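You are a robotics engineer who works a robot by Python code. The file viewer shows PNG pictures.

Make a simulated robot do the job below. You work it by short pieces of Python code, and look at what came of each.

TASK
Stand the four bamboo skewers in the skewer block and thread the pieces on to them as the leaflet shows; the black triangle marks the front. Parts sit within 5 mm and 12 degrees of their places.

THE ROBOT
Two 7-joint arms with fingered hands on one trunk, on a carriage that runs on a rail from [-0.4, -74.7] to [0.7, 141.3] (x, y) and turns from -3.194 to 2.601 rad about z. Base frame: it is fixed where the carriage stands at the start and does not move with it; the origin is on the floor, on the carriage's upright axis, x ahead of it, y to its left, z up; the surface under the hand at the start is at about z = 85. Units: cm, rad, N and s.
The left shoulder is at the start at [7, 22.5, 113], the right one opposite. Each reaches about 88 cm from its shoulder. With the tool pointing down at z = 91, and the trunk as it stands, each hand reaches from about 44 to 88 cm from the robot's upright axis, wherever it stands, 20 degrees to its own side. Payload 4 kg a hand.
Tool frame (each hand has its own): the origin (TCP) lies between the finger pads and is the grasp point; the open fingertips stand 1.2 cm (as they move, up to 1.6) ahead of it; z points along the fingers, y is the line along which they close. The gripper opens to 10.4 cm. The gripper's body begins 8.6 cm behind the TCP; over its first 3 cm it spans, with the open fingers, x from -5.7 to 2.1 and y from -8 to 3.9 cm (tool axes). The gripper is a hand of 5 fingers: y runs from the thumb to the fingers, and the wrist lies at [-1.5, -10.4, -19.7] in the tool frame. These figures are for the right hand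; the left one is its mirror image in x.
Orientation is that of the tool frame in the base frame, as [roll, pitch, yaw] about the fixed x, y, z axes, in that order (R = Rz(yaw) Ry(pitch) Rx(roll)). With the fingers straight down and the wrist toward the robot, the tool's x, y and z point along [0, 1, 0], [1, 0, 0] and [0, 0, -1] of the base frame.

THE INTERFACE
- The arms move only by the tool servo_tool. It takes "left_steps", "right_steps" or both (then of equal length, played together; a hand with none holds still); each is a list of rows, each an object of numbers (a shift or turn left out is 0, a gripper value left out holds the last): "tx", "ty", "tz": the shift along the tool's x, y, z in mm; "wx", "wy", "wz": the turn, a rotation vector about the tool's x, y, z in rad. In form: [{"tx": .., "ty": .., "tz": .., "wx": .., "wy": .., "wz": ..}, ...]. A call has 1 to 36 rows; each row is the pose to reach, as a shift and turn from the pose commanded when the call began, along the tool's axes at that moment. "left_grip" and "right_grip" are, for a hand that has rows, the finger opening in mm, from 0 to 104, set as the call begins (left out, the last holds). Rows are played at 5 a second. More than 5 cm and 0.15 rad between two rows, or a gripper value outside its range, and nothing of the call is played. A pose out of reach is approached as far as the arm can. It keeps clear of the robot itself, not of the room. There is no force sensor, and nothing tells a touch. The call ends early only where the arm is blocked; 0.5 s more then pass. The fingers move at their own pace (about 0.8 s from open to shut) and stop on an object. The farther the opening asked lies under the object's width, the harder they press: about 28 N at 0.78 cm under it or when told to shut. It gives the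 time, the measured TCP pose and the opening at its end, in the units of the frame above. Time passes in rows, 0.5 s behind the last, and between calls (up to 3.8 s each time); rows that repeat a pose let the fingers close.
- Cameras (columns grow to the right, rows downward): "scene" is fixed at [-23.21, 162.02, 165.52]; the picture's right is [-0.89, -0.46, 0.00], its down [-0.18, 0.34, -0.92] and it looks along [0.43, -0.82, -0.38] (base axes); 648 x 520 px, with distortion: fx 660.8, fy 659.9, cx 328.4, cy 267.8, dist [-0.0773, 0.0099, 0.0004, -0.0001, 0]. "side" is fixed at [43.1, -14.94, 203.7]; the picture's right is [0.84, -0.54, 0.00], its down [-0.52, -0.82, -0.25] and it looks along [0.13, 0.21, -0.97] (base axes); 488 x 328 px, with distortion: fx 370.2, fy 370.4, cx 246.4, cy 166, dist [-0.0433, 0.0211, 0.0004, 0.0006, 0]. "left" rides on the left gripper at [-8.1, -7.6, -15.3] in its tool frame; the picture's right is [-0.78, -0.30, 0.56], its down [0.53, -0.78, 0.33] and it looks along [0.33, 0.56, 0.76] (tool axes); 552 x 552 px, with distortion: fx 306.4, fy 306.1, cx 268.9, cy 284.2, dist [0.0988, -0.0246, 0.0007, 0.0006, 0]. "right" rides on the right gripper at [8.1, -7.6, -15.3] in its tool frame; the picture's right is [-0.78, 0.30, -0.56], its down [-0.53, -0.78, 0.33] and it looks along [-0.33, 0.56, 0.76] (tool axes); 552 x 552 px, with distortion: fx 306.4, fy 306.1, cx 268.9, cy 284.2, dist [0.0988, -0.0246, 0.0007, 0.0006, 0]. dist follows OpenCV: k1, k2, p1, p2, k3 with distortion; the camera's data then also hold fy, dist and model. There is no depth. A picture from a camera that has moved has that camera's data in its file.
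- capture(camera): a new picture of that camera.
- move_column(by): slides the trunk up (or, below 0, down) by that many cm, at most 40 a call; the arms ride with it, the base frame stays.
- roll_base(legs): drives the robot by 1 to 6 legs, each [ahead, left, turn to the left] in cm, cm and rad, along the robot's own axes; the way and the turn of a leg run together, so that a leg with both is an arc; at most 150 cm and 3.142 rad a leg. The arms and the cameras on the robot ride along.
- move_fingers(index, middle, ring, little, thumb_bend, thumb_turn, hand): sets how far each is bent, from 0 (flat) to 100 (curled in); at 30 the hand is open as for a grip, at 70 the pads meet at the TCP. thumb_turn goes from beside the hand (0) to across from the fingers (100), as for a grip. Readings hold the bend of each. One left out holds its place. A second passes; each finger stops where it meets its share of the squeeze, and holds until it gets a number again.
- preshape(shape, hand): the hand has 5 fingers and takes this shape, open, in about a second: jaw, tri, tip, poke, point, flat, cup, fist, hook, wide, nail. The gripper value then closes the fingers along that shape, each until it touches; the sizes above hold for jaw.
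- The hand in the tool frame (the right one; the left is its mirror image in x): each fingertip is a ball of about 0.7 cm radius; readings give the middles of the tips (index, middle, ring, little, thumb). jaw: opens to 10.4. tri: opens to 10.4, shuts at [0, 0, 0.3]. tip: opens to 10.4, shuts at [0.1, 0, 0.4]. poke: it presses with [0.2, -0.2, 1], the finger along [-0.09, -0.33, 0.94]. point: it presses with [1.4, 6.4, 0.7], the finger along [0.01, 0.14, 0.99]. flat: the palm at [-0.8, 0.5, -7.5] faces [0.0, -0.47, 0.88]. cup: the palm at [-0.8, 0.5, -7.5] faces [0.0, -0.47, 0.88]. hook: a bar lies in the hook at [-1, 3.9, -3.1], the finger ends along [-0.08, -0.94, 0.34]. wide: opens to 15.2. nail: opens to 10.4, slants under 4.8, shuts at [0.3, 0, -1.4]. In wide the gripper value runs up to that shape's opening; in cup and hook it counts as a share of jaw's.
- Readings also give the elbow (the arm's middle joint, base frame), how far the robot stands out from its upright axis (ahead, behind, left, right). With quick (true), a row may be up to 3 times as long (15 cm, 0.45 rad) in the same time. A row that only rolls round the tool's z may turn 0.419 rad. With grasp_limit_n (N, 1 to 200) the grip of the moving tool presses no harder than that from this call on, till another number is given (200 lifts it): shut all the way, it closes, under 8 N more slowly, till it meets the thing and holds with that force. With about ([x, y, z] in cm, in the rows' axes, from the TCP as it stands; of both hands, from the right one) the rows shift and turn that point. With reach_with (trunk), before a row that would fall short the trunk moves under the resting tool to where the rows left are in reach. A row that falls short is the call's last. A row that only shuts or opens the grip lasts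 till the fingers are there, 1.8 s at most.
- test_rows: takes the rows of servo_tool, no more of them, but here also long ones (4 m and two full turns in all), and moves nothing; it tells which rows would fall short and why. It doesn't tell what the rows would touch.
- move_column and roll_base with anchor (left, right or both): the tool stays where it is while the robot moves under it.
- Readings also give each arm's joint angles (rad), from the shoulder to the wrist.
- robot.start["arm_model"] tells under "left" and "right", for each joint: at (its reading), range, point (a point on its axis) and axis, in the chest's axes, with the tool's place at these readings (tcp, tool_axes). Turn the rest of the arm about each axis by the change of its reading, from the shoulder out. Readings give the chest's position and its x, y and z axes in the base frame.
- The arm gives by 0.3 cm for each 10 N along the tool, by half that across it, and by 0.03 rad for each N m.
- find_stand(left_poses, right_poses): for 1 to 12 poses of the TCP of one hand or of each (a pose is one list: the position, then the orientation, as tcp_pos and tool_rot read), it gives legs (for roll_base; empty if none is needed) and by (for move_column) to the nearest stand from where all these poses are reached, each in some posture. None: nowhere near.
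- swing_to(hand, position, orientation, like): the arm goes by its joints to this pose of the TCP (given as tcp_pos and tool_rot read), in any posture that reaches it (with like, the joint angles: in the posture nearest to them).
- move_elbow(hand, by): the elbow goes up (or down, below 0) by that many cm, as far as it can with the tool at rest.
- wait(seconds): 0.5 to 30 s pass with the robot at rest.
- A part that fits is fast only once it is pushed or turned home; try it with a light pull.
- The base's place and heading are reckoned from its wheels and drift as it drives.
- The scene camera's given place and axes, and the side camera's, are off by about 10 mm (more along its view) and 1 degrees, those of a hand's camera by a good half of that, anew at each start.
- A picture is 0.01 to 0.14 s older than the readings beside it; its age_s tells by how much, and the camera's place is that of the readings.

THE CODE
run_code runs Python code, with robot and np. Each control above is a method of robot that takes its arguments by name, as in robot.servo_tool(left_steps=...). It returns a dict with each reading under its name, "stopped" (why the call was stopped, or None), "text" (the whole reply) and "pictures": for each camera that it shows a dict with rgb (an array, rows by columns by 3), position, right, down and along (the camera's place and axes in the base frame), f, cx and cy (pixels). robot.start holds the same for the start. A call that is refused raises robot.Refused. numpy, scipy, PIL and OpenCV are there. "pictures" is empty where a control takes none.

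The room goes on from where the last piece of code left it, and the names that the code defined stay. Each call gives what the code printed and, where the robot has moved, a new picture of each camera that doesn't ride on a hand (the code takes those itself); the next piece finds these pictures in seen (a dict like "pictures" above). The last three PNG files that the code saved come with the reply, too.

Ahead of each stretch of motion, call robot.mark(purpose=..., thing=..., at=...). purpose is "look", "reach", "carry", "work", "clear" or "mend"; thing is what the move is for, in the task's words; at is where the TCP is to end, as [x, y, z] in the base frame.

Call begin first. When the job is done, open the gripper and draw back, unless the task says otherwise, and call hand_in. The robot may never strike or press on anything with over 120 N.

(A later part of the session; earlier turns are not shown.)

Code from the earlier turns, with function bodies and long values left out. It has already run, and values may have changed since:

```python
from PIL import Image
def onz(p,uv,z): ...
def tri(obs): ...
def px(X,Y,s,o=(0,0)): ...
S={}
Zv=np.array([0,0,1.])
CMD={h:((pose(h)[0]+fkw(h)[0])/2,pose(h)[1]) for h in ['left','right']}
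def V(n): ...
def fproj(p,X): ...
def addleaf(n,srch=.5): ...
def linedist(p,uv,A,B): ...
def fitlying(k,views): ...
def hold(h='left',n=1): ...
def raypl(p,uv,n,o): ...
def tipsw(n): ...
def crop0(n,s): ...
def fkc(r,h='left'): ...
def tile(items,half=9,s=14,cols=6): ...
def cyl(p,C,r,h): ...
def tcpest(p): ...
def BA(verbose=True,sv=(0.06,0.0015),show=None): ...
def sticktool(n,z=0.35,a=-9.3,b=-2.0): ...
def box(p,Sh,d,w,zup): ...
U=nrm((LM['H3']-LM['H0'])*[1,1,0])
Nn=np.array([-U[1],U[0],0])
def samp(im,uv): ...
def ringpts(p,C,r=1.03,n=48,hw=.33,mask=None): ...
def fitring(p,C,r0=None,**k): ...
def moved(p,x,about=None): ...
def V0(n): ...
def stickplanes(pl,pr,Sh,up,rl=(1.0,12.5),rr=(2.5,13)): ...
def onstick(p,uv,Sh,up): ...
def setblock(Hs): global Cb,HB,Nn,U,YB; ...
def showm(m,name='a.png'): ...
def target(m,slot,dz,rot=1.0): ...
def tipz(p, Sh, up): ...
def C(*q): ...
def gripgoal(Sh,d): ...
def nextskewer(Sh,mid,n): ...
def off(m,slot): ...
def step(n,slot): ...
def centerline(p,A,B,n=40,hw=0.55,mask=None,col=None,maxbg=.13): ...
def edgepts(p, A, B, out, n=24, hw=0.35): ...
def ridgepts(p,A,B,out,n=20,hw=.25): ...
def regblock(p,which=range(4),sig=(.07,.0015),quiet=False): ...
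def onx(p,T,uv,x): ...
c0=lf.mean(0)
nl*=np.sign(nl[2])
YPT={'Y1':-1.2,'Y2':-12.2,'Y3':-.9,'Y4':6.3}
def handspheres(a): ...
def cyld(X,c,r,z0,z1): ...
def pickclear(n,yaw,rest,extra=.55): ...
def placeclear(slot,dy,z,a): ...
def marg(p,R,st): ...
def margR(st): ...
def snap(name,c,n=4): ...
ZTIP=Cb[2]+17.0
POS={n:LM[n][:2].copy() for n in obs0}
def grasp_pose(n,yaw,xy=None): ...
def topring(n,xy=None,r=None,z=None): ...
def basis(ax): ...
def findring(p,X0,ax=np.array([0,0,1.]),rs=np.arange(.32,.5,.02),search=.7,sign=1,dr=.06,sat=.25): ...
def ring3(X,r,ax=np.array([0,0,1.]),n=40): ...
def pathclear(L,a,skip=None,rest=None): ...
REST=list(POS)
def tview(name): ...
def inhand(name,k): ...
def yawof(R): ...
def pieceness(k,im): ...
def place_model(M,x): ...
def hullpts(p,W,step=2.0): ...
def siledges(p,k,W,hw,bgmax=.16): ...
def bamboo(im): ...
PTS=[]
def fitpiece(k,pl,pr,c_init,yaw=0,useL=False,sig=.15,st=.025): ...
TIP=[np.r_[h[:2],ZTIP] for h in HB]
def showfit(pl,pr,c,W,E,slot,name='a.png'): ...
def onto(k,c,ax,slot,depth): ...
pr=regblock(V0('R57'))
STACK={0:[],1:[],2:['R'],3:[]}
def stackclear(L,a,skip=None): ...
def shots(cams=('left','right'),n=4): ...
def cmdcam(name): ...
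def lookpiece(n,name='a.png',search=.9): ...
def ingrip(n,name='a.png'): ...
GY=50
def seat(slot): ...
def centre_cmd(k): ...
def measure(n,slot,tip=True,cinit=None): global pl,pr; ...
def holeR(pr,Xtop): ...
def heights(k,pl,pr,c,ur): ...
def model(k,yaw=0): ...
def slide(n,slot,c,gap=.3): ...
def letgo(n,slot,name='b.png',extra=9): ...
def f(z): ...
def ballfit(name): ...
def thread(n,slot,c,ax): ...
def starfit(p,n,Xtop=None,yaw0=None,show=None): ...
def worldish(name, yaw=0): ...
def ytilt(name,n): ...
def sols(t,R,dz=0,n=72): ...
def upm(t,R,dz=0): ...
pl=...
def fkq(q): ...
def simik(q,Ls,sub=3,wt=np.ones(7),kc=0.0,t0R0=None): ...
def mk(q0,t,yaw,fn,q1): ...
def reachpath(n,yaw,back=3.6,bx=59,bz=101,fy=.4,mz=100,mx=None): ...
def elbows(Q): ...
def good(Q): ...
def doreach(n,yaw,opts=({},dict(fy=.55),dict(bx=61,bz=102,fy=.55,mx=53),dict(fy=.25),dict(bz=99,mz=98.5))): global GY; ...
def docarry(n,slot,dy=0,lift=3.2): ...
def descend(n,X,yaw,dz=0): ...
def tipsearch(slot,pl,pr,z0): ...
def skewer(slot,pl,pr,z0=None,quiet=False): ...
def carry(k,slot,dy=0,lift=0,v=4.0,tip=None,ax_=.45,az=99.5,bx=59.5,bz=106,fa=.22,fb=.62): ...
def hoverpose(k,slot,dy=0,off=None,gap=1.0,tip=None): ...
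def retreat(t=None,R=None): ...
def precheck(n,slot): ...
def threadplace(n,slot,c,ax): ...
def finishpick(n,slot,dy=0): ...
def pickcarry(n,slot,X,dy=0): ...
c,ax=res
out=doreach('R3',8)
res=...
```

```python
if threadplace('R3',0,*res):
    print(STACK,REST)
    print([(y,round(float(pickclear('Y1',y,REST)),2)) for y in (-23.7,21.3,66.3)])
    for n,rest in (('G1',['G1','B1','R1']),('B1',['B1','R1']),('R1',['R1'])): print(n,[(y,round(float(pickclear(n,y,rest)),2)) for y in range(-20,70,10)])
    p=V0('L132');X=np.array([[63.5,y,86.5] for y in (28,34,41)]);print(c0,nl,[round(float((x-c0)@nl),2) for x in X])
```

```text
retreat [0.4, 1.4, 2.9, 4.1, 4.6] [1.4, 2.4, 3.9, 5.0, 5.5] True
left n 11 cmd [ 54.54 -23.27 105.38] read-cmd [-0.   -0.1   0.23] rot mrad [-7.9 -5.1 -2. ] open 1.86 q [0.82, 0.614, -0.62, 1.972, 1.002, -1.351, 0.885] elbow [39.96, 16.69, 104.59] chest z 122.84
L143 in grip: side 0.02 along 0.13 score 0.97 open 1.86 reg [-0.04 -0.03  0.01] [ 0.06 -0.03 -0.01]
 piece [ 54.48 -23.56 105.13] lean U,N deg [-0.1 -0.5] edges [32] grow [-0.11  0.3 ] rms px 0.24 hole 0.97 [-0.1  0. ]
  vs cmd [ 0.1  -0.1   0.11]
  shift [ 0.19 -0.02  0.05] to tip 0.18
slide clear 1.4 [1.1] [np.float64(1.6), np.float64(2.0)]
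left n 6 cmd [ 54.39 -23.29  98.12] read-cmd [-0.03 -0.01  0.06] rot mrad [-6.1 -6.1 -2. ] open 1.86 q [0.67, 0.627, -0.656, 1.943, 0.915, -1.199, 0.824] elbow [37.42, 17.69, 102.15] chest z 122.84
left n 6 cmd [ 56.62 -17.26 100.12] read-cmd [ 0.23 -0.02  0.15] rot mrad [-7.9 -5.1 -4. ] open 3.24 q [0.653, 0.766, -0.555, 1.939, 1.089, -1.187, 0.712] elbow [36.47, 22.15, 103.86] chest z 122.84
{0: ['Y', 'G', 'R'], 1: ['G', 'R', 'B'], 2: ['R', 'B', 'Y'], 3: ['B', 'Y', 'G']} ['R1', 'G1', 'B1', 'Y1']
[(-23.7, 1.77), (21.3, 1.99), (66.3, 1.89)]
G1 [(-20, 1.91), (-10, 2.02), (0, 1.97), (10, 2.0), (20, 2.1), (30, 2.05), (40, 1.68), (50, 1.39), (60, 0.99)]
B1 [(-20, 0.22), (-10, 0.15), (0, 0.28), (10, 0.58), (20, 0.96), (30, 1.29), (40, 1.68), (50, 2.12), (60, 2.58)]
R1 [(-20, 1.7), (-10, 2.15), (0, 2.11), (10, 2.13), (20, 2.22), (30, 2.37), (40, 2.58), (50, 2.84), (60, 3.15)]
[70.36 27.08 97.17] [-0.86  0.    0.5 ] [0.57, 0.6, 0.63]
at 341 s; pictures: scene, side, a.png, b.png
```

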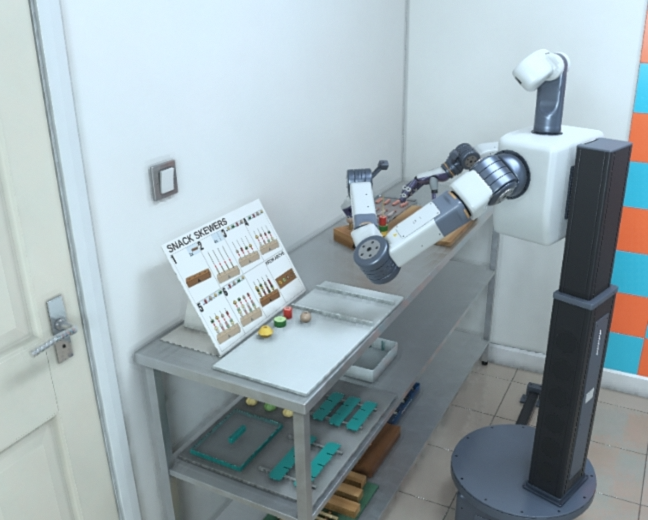

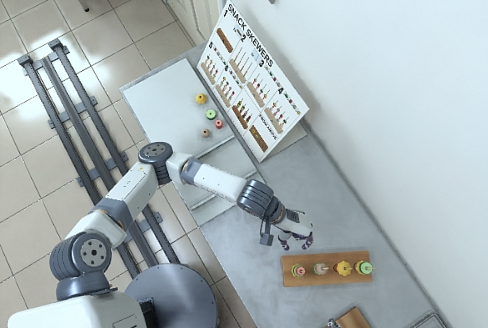

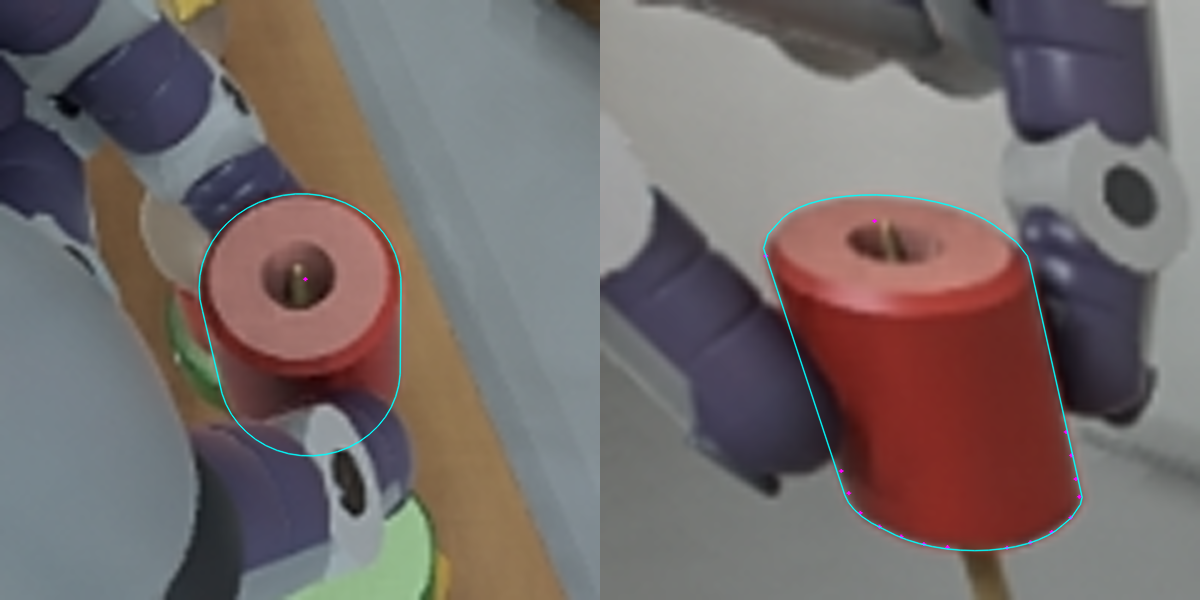

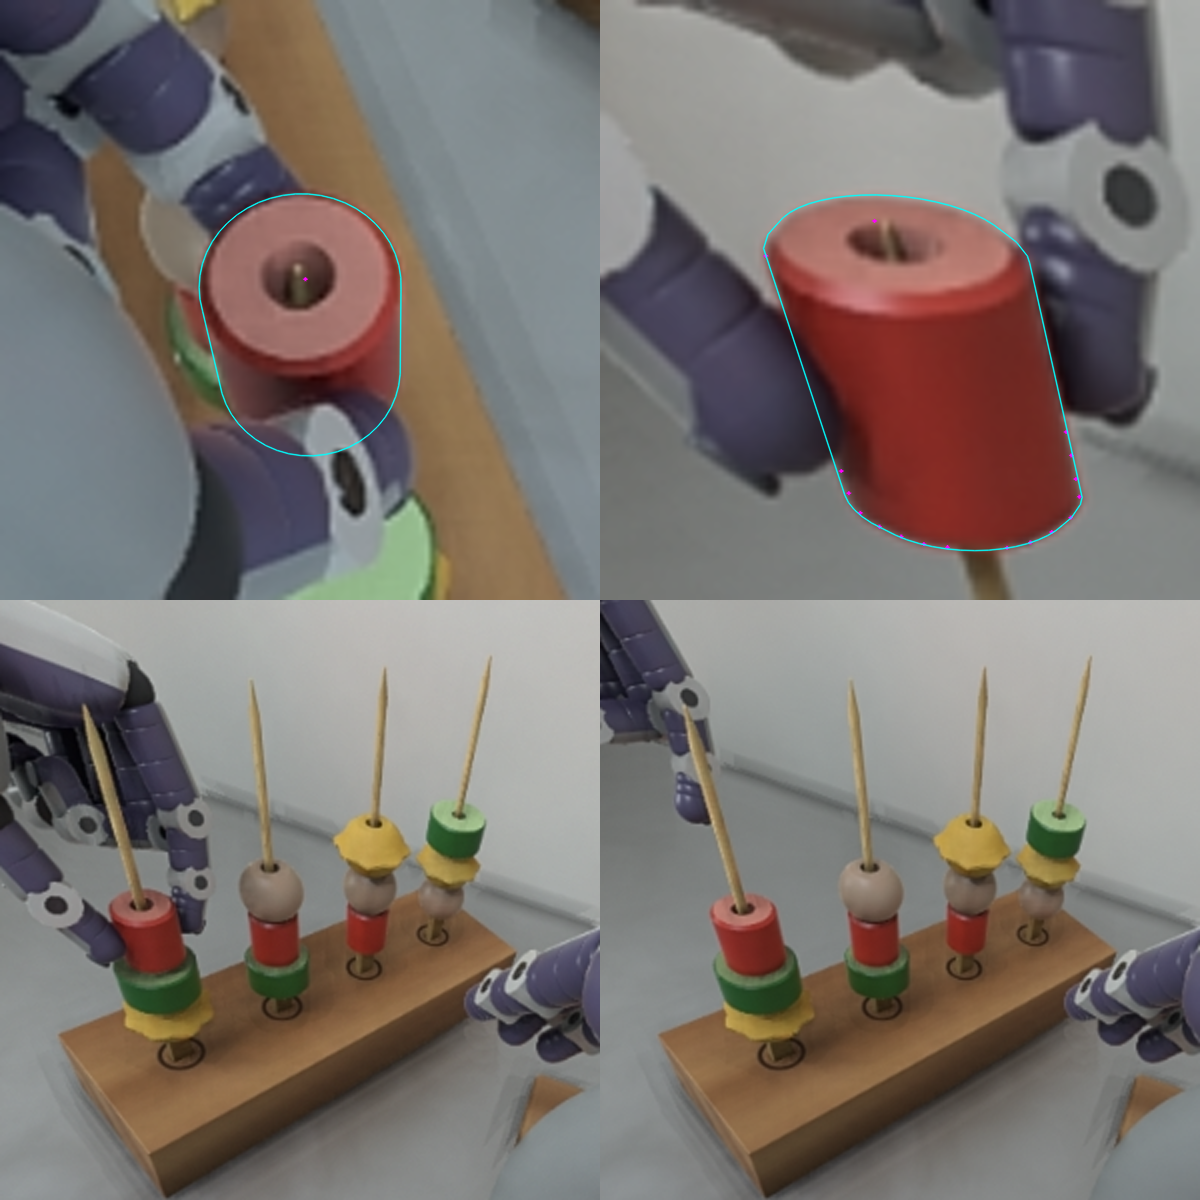

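```python
out=doreach('Y1',21.3)
if out and out[2]>.85 and np.linalg.norm(out[0][:2]-POS['Y1'])<.4:
    Image.open('a.png').save('c.png');res=pickcarry('Y1',3,out[0],dy=-22.5)
```

```text
{'fy': 0.25} 20 reach clear 6.2 [4.9, 3.3, 2.2, 1.7] pickclear 1.99 q [-0.48  0.95  0.86  1.28  1.48 -1.01  0.02] elbow z 104.0 step 0.31
left n 20 cmd [58.01 42.59 90.79] read-cmd [ 0.23 -0.16 -0.14] rot mrad [-5.2 -4.4 -6.2] open 4.65 q [-0.442, 0.93, 0.848, 1.267, 1.466, -1.025, -0.002] elbow [15.55, 34.7, 105.36] chest z 123.08
L146 Y1 read [0.02 0.07] cmd [-0.04  0.24] score 0.99
  others [('R1', [0.02, 0.09], 0.99), ('G1', [0.03, 0.07], 0.99)]
clear [3.9, 3.4, 2.8, 2.3, 2.1]
left n 5 cmd [58.52 41.06 87.75] read-cmd [ 0.11 -0.12 -0.16] rot mrad [-3.3 -3.7 -6.3] open 4.65 q [-0.403, 0.894, 0.777, 1.265, 1.442, -0.97, -0.009] elbow [16.09, 33.81, 104.09] chest z 123.08
L147 in grip: side 0.02 along pinch 0.12 score 1.00 open 4.65 tips [0.0, 3.12, 0.33] [0.04, -3.19, 0.29] tip z 1.2518672913969908
left n 1 cmd [58.52 41.06 87.75] read-cmd [ 0.1  -0.1  -0.13] rot mrad [-3.3 -3.7 -6.3] open 2.69 q [-0.403, 0.895, 0.777, 1.265, 1.442, -0.97, -0.009] elbow [16.09, 33.81, 104.09] chest z 123.08
L148 in grip: side -0.03 along pinch 0.04 score 0.99 open 2.69 tips [0.01, 1.96, 0.39] [-0.05, -1.99, 0.27] tip z 1.281867291396992
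L148 lean along pinch, side (deg) [-1.  -0.9] yaw -0.1 scale 0.997 78 1.19
dy -23.588322079809664
{'az': 96, 'bz': 98.5, 'fa': 0.05, 'fb': 0.28} 23 clear [3.2, 4.3, 5.2, 6.0, 6.3] 2.8 piece [3.3, 3.5, 3.8, 5.1, 5.6, 6.2, 7.2] q [ 1.37  0.17 -0.63  0.61  1.34 -1.38 -0.18] maxq2 1.16 elbow z 107.0
left n 23 cmd [ 71.69 -29.8  109.41] read-cmd [ 0.07 -0.29  0.19] rot mrad [ 1.8 -3.2 -1.9] open 2.6 q [1.377, 0.164, -0.627, 0.614, 1.332, -1.386, -0.176] elbow [46.87, -0.71, 117.91] chest z 122.95
L149 in grip: side -0.03 along 0.04 score 0.96 open 2.6 reg [ 0.01 -0.07  0.04] [ 0.06 -0.04 -0.01]
 tip 3 [ 70.55 -32.68 106.78] off U,N [ 0.55 -0.1 ] vs search [-0.  0.] [(40, 0.03, 0.01)]
 piece [ 71.5  -30.25 109.18] lean U,N deg [0.6 0.6] edges [43] grow [-0.02  0.3 ] rms px 0.41 hole 0.96 [-0.1  0. ]
  vs cmd [ 0.03 -0.34  0.1 ]
at 354 s; pictures: scene, side, c.png, b.png, a.png
```

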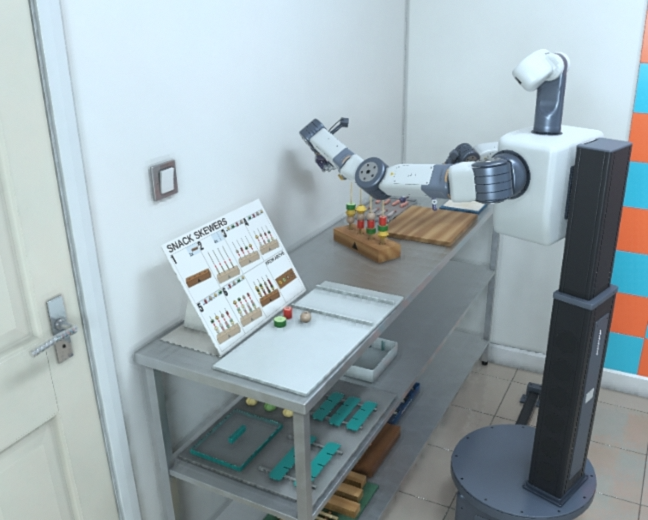

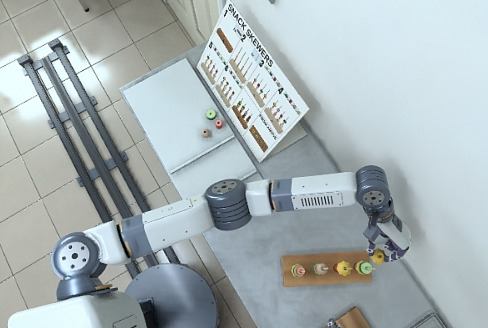

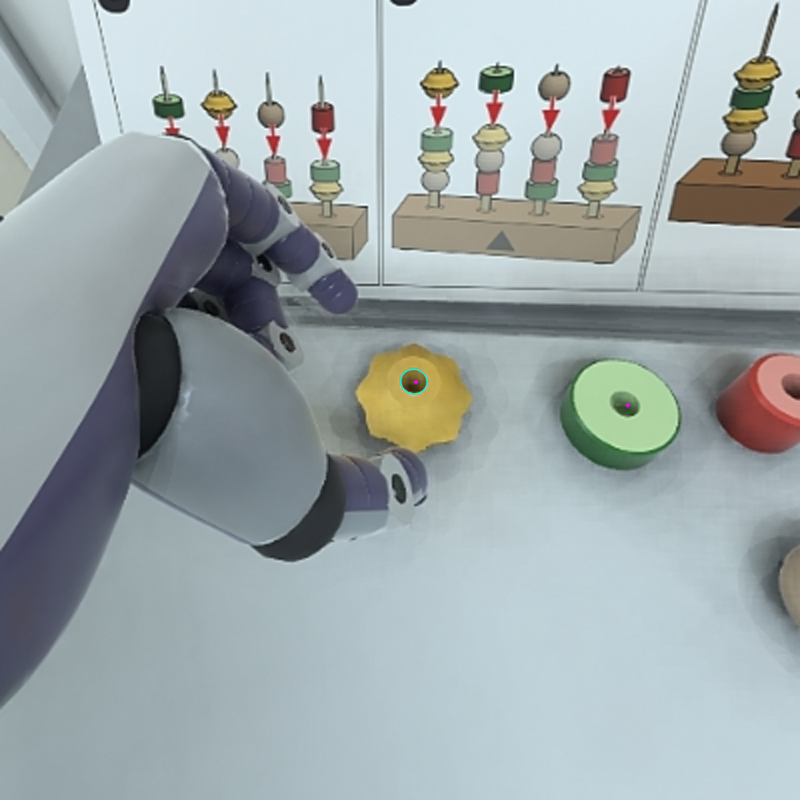

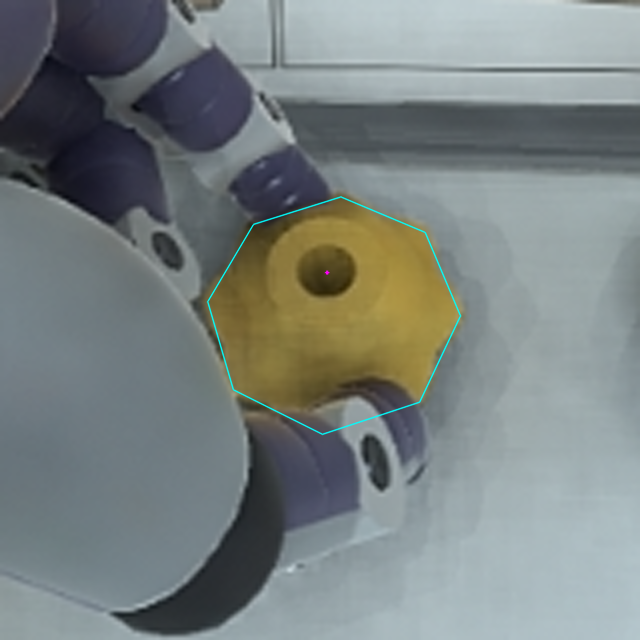

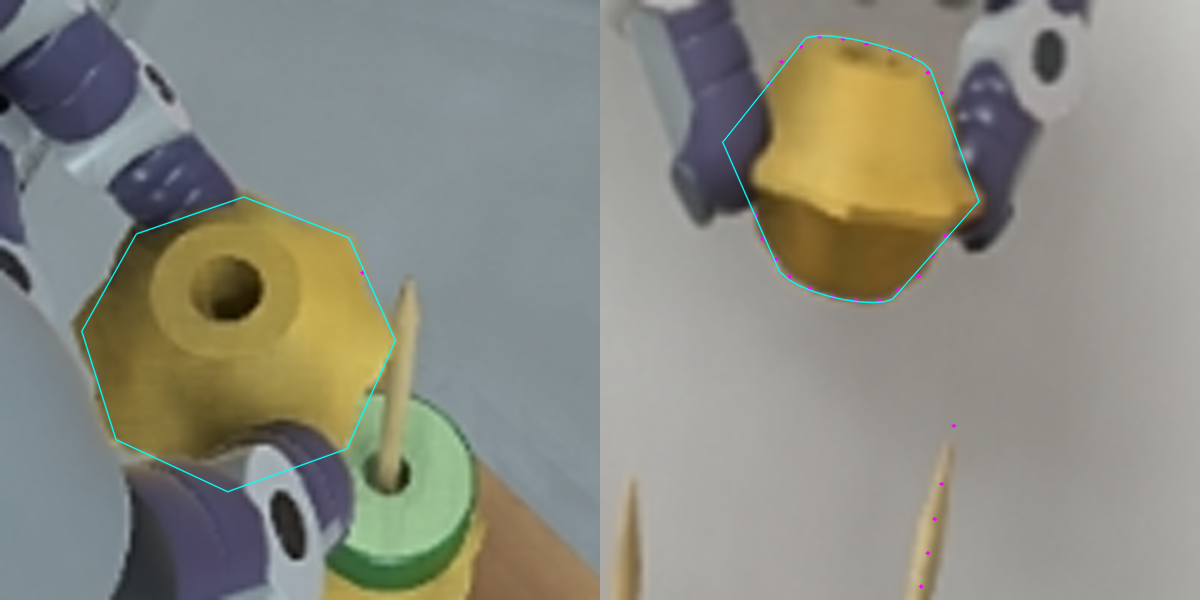

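```python
c,ax=res
ul=fproj(pl,(c+TIP[3])/2)[0].round();ur=fproj(pr,(c+TIP[3])/2)[0].round()
T,e=tri([(pl,px(410,273,5,ul-60)),(pr,px(351,436,6,ur-50))]);print(T,e,onz(pl,px(410,273,5,ul-60),ZTIP))
TIP[3]=np.array([69.87,-32.8,ZTIP]);PTS.clear();c,ax,E,W=fitpiece('Y',pl,pr,centre_cmd('Y'),yaw=YPT['Y1']-GY+yawof(CMD['left'][1]));showfit(pl,pr,c,W,E,3)
```

```text
[ 69.89 -32.82 106.84] [array([0. , 0.3]), array([ 0.2, -0.1])] [[ 69.91 -32.88 106.78]]
 piece [ 71.5  -30.25 109.18] lean U,N deg [0.6 0.6] edges [43] grow [-0.02  0.3 ] rms px 0.41 hole 0.96 [-0.1  0. ]
at 354 s; pictures: a.png
```

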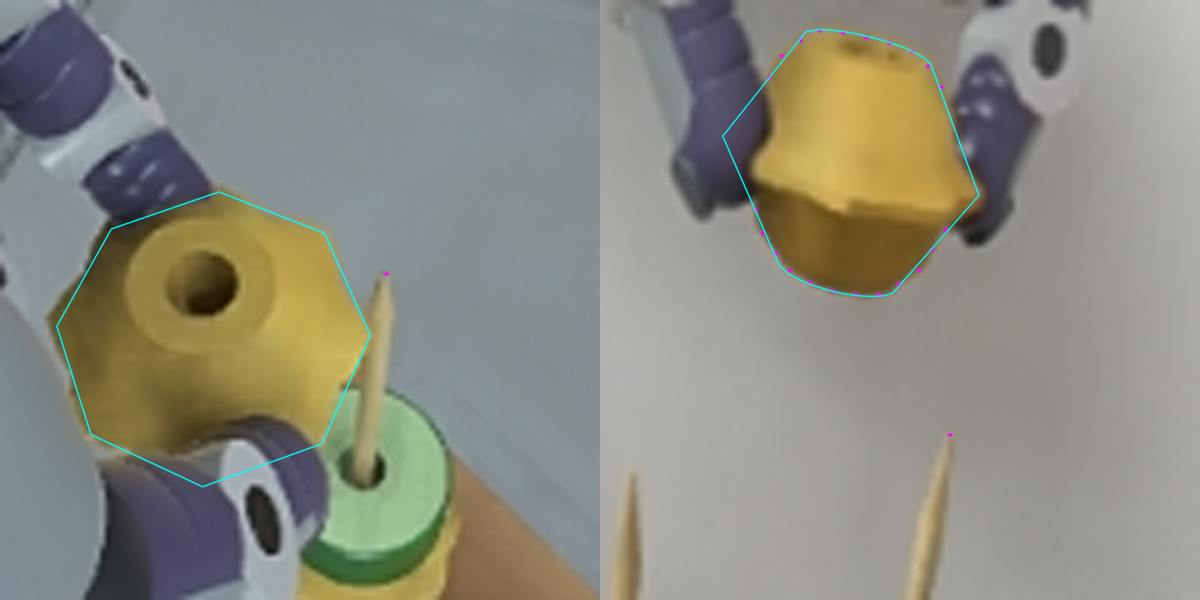

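```python
if threadplace('Y1',3,c,ax): out=doreach('G1',18)
```

```text
retreat [0.3, 1.1, 2.0, 3.0, 3.6] [2.1, 2.8, 3.5, 4.3, 4.7] True
left n 10 cmd [ 70.08 -32.34 105.41] read-cmd [ 0.04 -0.16  0.19] rot mrad [ 0.4 -4.2 -1.9] open 2.6 q [1.288, 0.143, -0.632, 0.689, 1.299, -1.325, -0.143] elbow [45.99, -0.92, 114.94] chest z 122.95
L150 in grip: side -0.06 along 0.04 score 0.99 open 2.6 reg [-0.02 -0.05  0.01] [ 0.06 -0.04 -0.01]
 piece [ 69.9  -32.66 105.3 ] lean U,N deg [-0.4  1.2] edges [37] grow [0.02 0.3 ] rms px 0.52 hole 0.99 [-0.1 -0.5]
  vs cmd [ 0.04 -0.21  0.22]
  shift [0.01 0.14 0.12] to tip 0.15
slide clear 1.6 [1.2] [np.float64(2.7), np.float64(1.6)]
left n 5 cmd [ 70.3  -32.02 100.38] read-cmd [ 0.03 -0.19  0.22] rot mrad [ 0.4 -4.2 -1.9] open 2.6 q [1.22, 0.136, -0.623, 0.654, 1.292, -1.267, -0.218] elbow [45.37, -1.56, 112.8] chest z 122.95
left n 6 cmd [ 73.21 -26.48 102.38] read-cmd [0.09 0.05 0.08] rot mrad [ 0.4 -4.2  0.1] open 4.08 q [1.286, 0.195, -0.576, 0.546, 1.321, -1.342, -0.333] elbow [46.43, 0.8, 115.32] chest z 122.95
{} 21 reach clear 5.3 [5.1, 4.0, 2.8, 2.3] pickclear 2.08 q [-0.39  0.82  0.83  1.48  1.31 -1.09  0.13] elbow z 106.0 step 0.2
left n 21 cmd [57.97 35.84 90.53] read-cmd [ 0.11 -0.15  0.11] rot mrad [-5.3 -1.2 -0.3] open 4.36 q [-0.436, 0.853, 0.815, 1.485, 1.347, -1.04, 0.141] elbow [14.58, 33.52, 102.95] chest z 122.99
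L153 G1 read [0.04 0.05] cmd [-0.13  0.15] score 0.99
  others [('R1', [0.01, 0.02], 0.99), ('B1', [-0.01, 0.08], 0.99)]
at 364 s; pictures: scene, side, b.png, a.png
```

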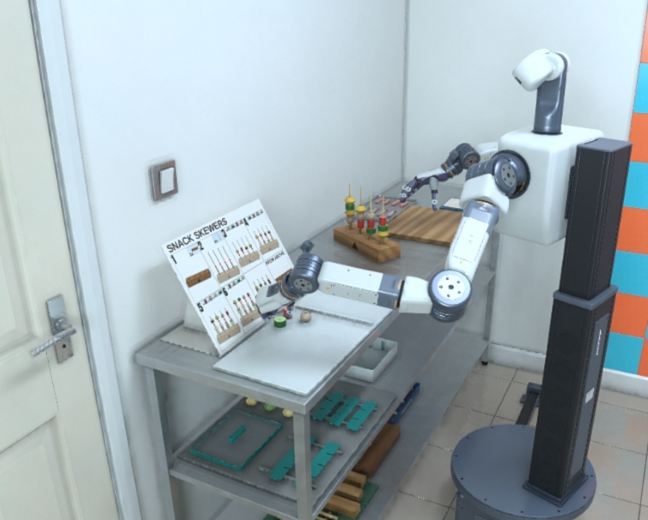

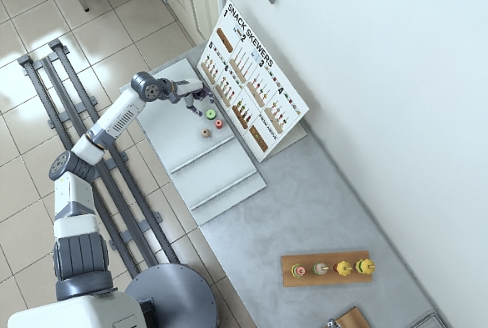

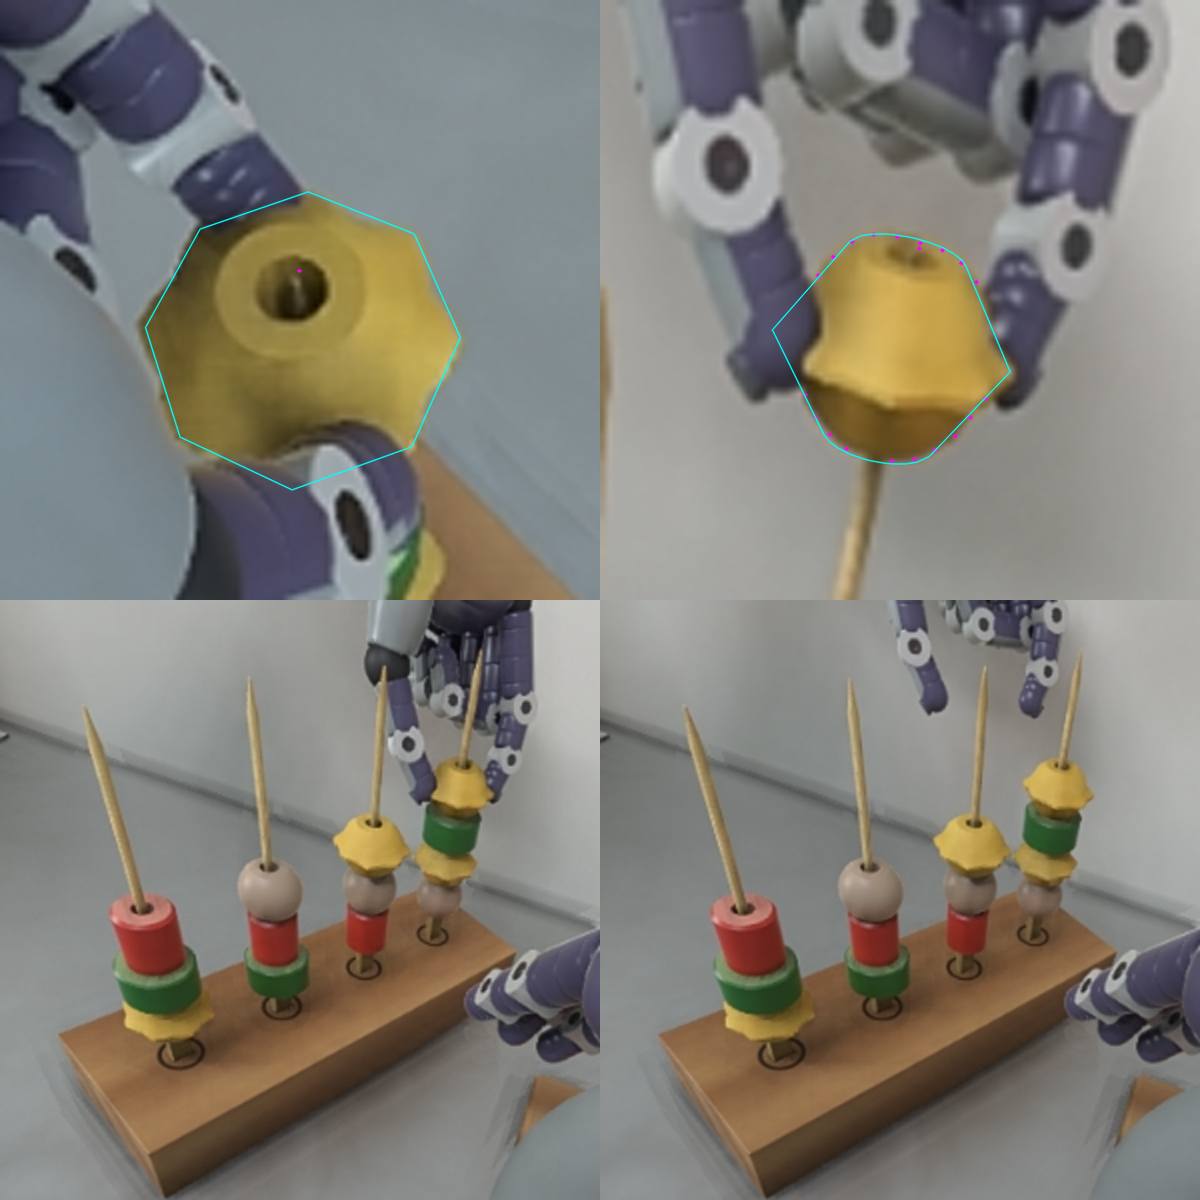

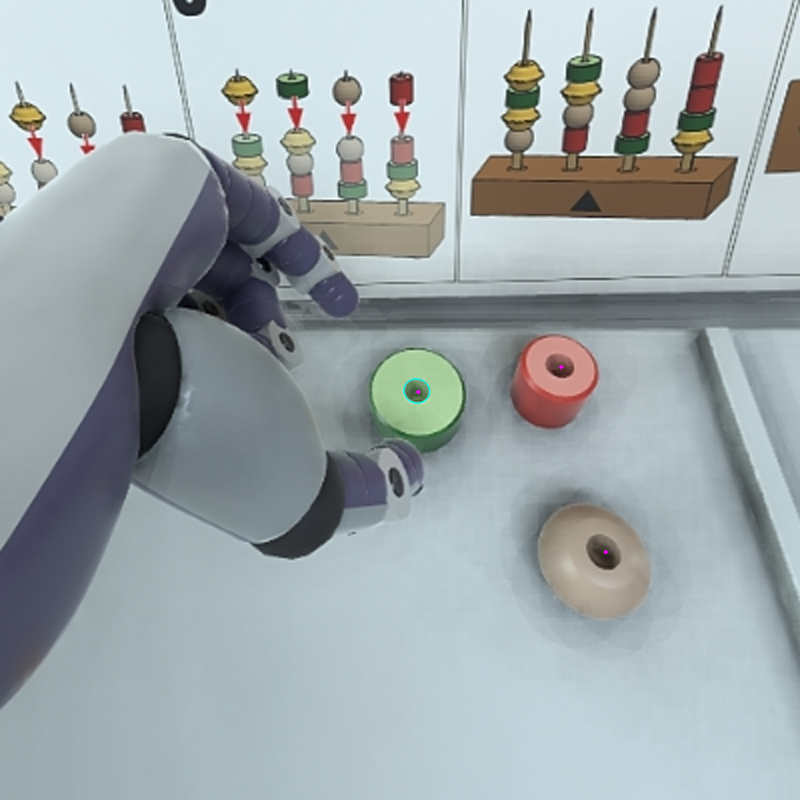

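```python
_dc=docarry
def finishpick(n,slot,dy=0):
    if not docarry(n,slot,dy,lift=5.0): return None
    return measure(n,slot)
res=pickcarry('G1',2,out[0])
```

```text
clear [3.9, 3.4, 2.7, 2.2, 2.0]
left n 5 cmd [58.5  34.25 87.34] read-cmd [ 0.02 -0.15 -0.06] rot mrad [-5.3 -1.2 -0.3] open 4.34 q [-0.4, 0.815, 0.733, 1.475, 1.312, -0.979, 0.134] elbow [14.58, 32.07, 101.89] chest z 122.99
L154 in grip: side -0.05 along pinch 0.05 score 1.00 open 4.34 tips [-0.08, 2.95, 0.33] [0.02, -2.95, 0.24] tip z 0.9422472312555357
left n 1 cmd [58.5  34.25 87.34] read-cmd [ 0.   -0.13 -0.06] rot mrad [-5.3 -1.2 -0.3] open 2.85 q [-0.401, 0.815, 0.733, 1.475, 1.312, -0.979, 0.134] elbow [14.48, 32.67, 101.87] chest z 122.99
L155 in grip: side -0.04 along pinch 0.09 score 1.00 open 2.85 tips [-0.15, 1.95, 0.39] [0.01, -2.2, 0.31] tip z 0.9422472312555357
{'az': 97, 'bz': 101, 'fa': 0.12, 'fb': 0.45} 21 clear [2.9, 3.2, 4.5, 5.7, 7.0] 3.0 piece [2.0, 2.0, 3.4, 5.2, 6.8, 8.7, 9.0] q [ 1.07  0.42 -0.63  1.44  1.05 -1.34  0.62] maxq2 1.16 elbow z 105.0
left n 21 cmd [ 66.23 -26.95 109.15] read-cmd [ 0.06 -0.21  0.1 ] rot mrad [-4.9 -1.8 -0.6] open 2.72 q [1.075, 0.419, -0.632, 1.449, 1.051, -1.335, 0.623] elbow [44.82, 9.11, 109.44] chest z 122.96
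L156 in grip: side -0.02 along 0.04 score 0.93 open 2.72 reg [-0.04 -0.02  0.  ] [ 0.06 -0.04 -0.01]
 tip 2 [ 65.83 -29.09 106.78] off U,N [0.7  0.75] vs search [-0.    0.01] [(40, 0.07, -0.01)]
 piece [ 66.02 -27.27 108.88] lean U,N deg [ 0.2 -0. ] edges [23] grow [0.27 0.3 ] rms px 0.19 hole 0.93 [-0. -0.]
  vs cmd [-0.05 -0.14  0.2 ]
at 372 s; pictures: scene, side, b.png, a.png
```

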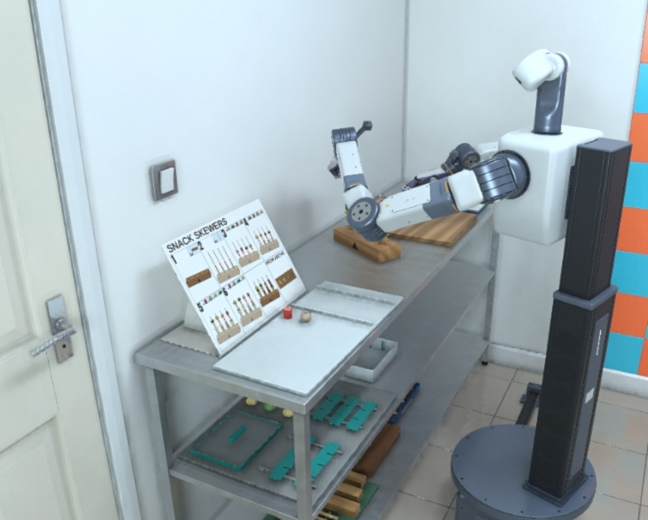

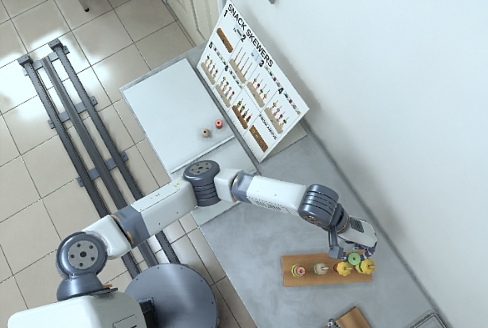

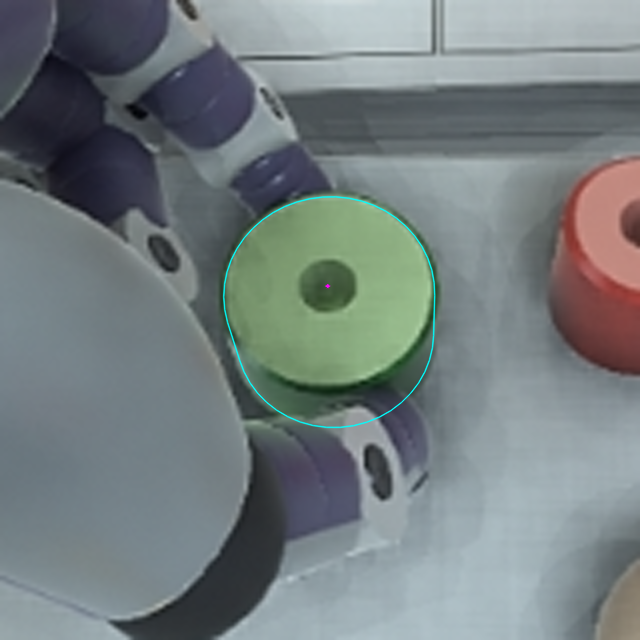

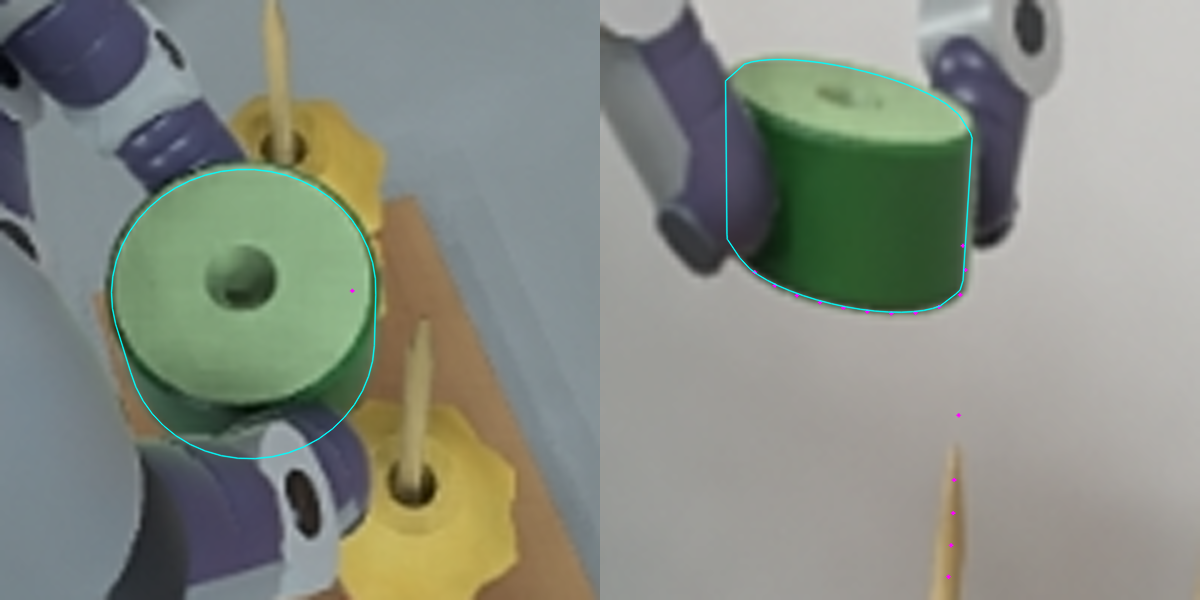

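```python
def manualtip(n,slot,c,l,r):
    ul=fproj(pl,(c+TIP[slot])/2)[0].round();ur=fproj(pr,(c+TIP[slot])/2)[0].round()
    T,e=tri([(pl,px(*l,5,ul-60)),(pr,px(r[0]-600,r[1],6,ur-50))]);print(T,e,'off U,N',np.array([(T-HB[slot])@U,(T-HB[slot])@Nn]))
    TIP[slot]=np.r_[T[:2],ZTIP];PTS.clear();c,ax,E,W=fitpiece(n[0],pl,pr,centre_cmd(n[0]));showfit(pl,pr,c,W,E,slot);return c,ax
res=manualtip('G1',2,res[0],(426,313),(956,440))
```

```text
[ 64.83 -29.46 106.84] [array([-0.1,  0.4]), array([ 0.3, -0.1])] off U,N [-0.   -0.06]
 piece [ 66.02 -27.27 108.88] lean U,N deg [ 0.2 -0. ] edges [23] grow [0.27 0.3 ] rms px 0.19 hole 0.93 [-0. -0.]
at 372 s; pictures: a.png
```

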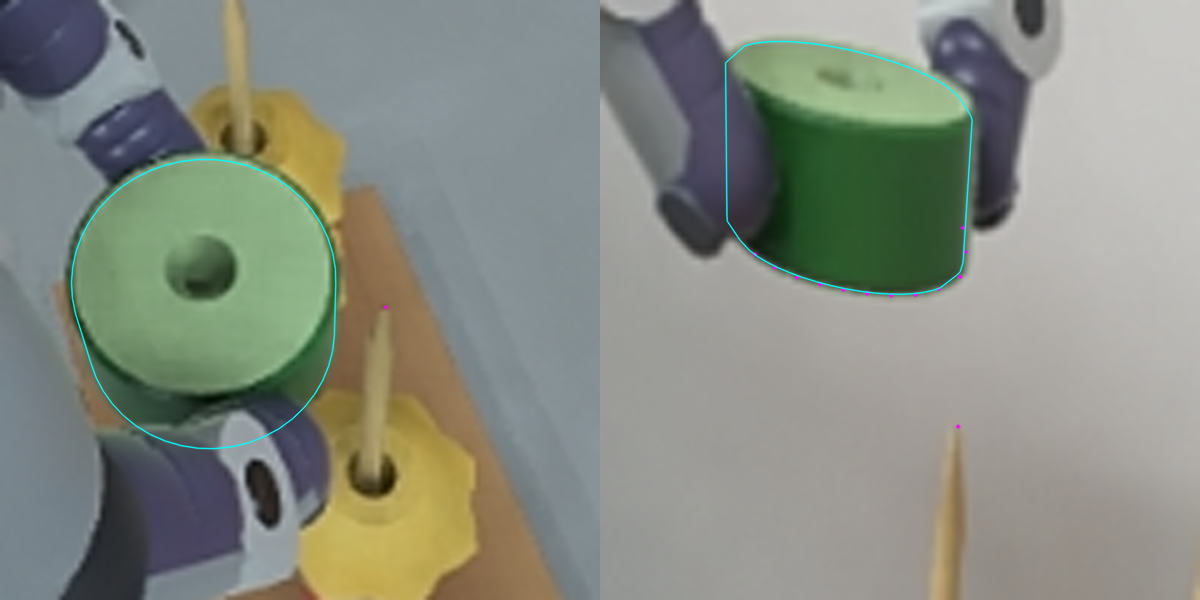

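```python
if threadplace('G1',2,*res): out=doreach('B1',38)
```

```text
retreat [0.4, 1.2, 2.7, 3.9, 4.5] [1.8, 2.6, 4.1, 5.2, 5.6] True
left n 9 cmd [ 65.05 -29.14 105.85] read-cmd [ 0.11 -0.2   0.21] rot mrad [-4.9 -1.8 -0.6] open 2.73 q [1.019, 0.387, -0.661, 1.461, 0.995, -1.281, 0.648] elbow [43.91, 8.09, 107.62] chest z 122.96
L157 in grip: side -0.03 along 0.06 score 0.98 open 2.73 reg [ 0.02 -0.02  0.  ] [ 0.06 -0.04 -0.01]
 piece [ 64.97 -29.45 105.61] lean U,N deg [ 0.2 -0.2] edges [21] grow [0.28 0.3 ] rms px 0.14 hole 0.98 [-0.   0.1]
  vs cmd [ 0.08 -0.12  0.23]
  shift [0.14 0.02 0.03] to tip 0.14
slide clear 1.6 [0.9] [np.float64(1.9), np.float64(1.6), np.float64(1.8)]
left n 4 cmd [ 64.93 -29.1  101.11] read-cmd [-0.   -0.07  0.08] rot mrad [-4.9 -1.8 -0.6] open 2.72 q [0.935, 0.393, -0.674, 1.459, 0.967, -1.203, 0.618] elbow [42.43, 8.73, 105.5] chest z 122.96
left n 6 cmd [ 67.17 -23.07 103.11] read-cmd [-0.07 -0.1   0.04] rot mrad [-5.7 -3.3 -0.5] open 4.15 q [0.939, 0.497, -0.6, 1.459, 1.077, -1.244, 0.518] elbow [42.71, 11.96, 106.4] chest z 122.96
{'fy': 0.25} 22 reach clear 6.2 [4.7, 3.3, 2.3, 1.9] pickclear 1.6 q [-0.62  0.61  0.87  1.98  0.86 -1.02  0.8 ] elbow z 106.0 step 0.25
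left n 22 cmd [52.39 30.69 90.74] read-cmd [ 0.19 -0.29 -0.13] rot mrad [ 0.8 -3.3 -1.2] open 4.15 q [-0.634, 0.616, 0.864, 1.984, 0.853, -1.004, 0.81] elbow [6.12, 30.1, 100.32] chest z 122.97
L160 B1 read [0.08 0.03] cmd [0.09 0.22] score 1.0
  others [('R1', [0.09, 0.02], 0.97)]
at 382 s; pictures: scene, side, b.png, a.png
```

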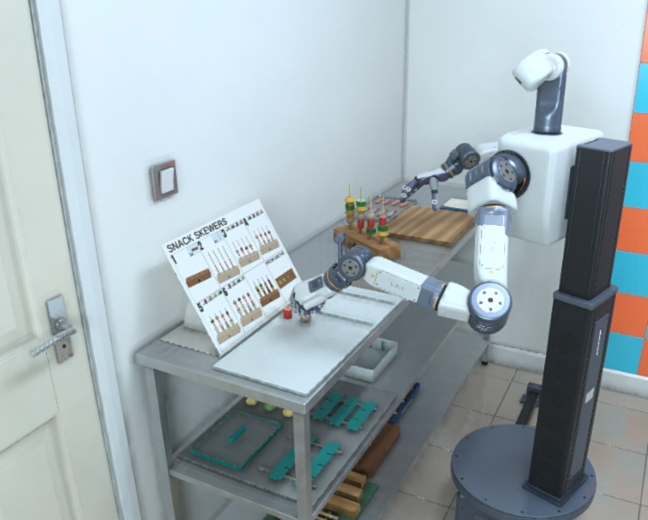

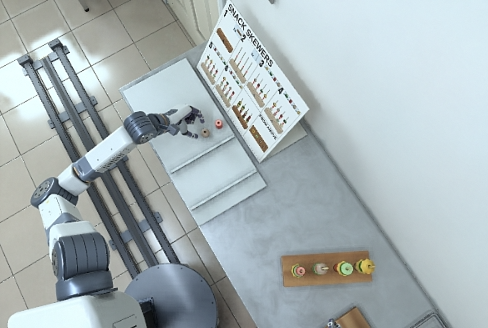

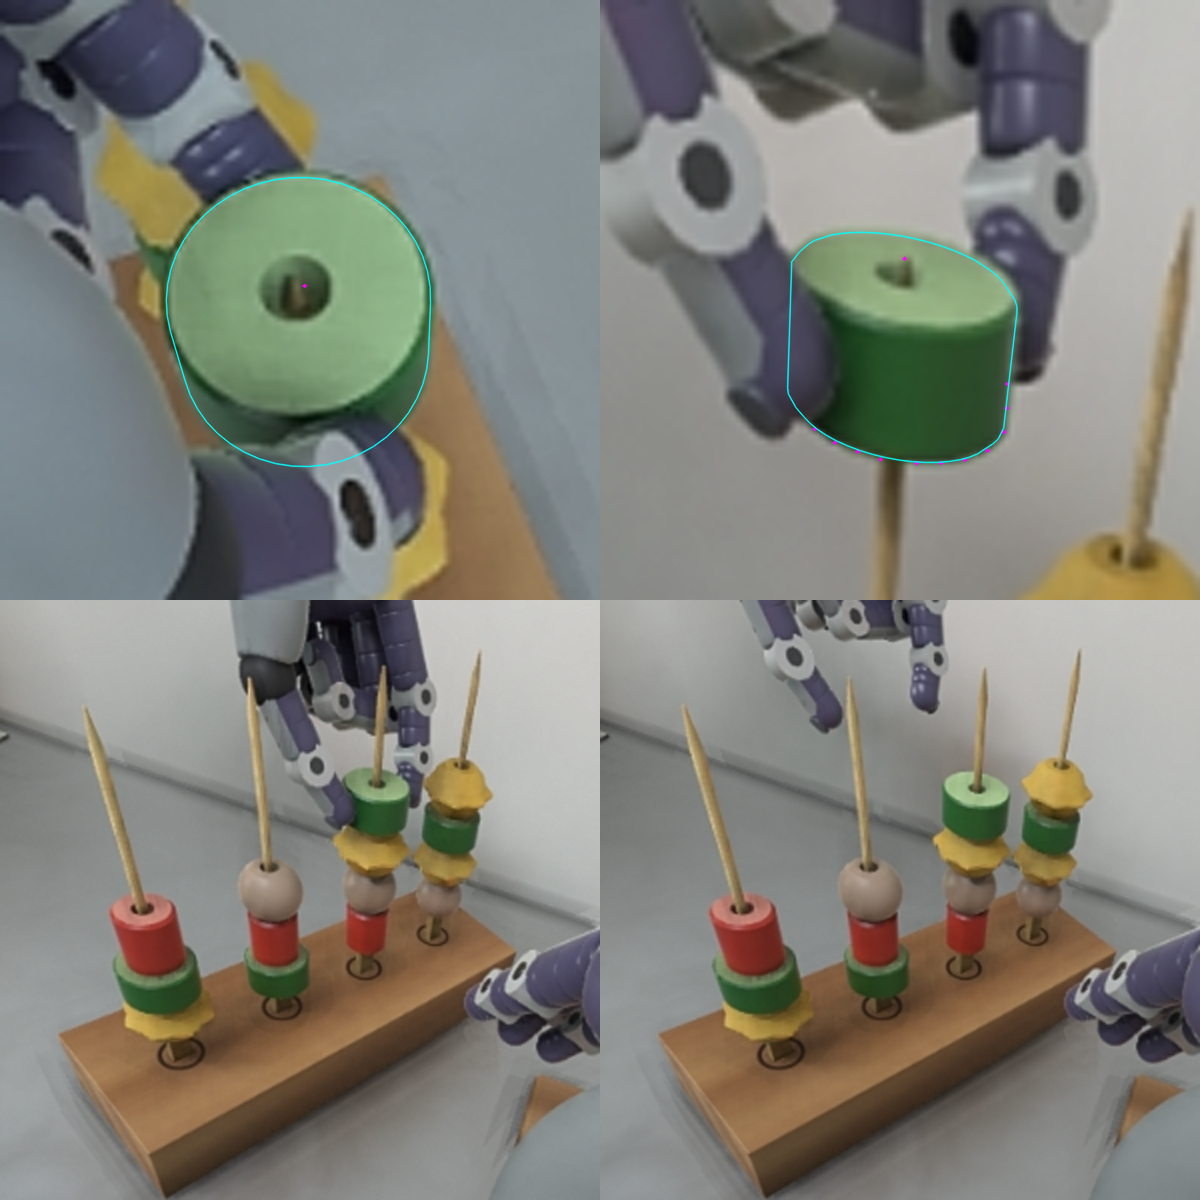

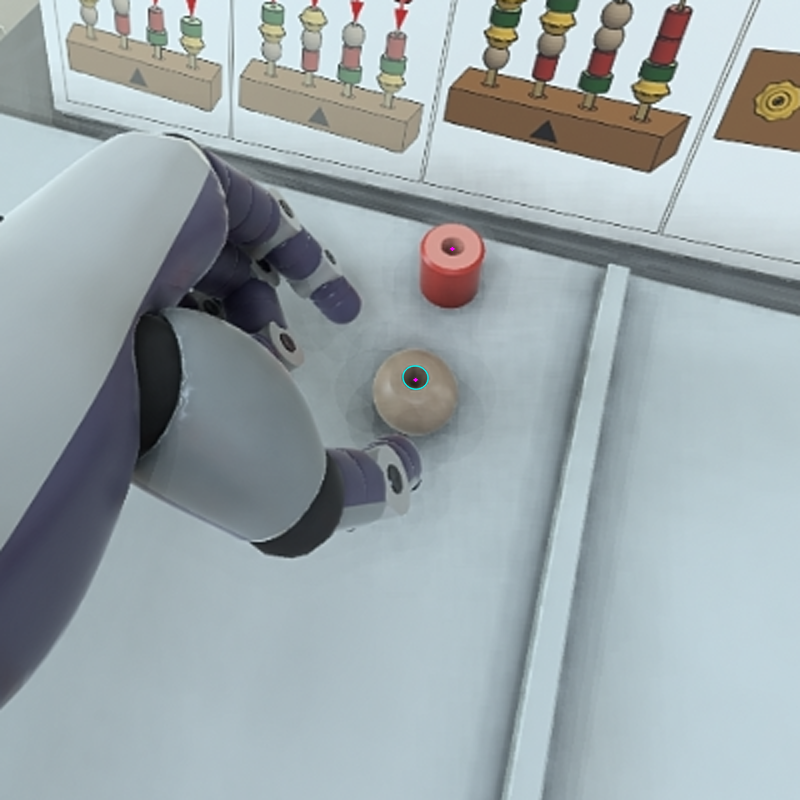

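```python
res=pickcarry('B1',1,out[0])
```

```text
clear [3.3, 2.8, 2.3, 1.9, 1.7]
left n 5 cmd [53.46 29.49 87.7 ] read-cmd [-0.02 -0.17 -0.13] rot mrad [ 0.8 -3.3 -1.2] open 4.15 q [-0.581, 0.593, 0.77, 1.939, 0.782, -0.949, 0.815] elbow [6.87, 29.13, 99.11] chest z 122.97
L161 in grip: side 0.11 along pinch 0.08 score 1.00 open 4.15 tips [-0.05, 2.77, 0.35] [0.04, -2.83, 0.34] tip z 1.2310963644236779
left n 1 cmd [53.46 29.49 87.7 ] read-cmd [-0.03 -0.15 -0.13] rot mrad [ 1.3 -0.7 -2.2] open 2.3 q [-0.581, 0.593, 0.771, 1.939, 0.782, -0.949, 0.813] elbow [6.61, 29.07, 99.17] chest z 122.97
L162 in grip: side 0.19 along pinch 0.17 score 1.00 open 2.3 tips [0.05, 1.93, 0.41] [0.06, -1.88, 0.38] tip z 1.2306969493273812
grip doubtful
at 385 s; pictures: scene, side, a.png, b.png
```

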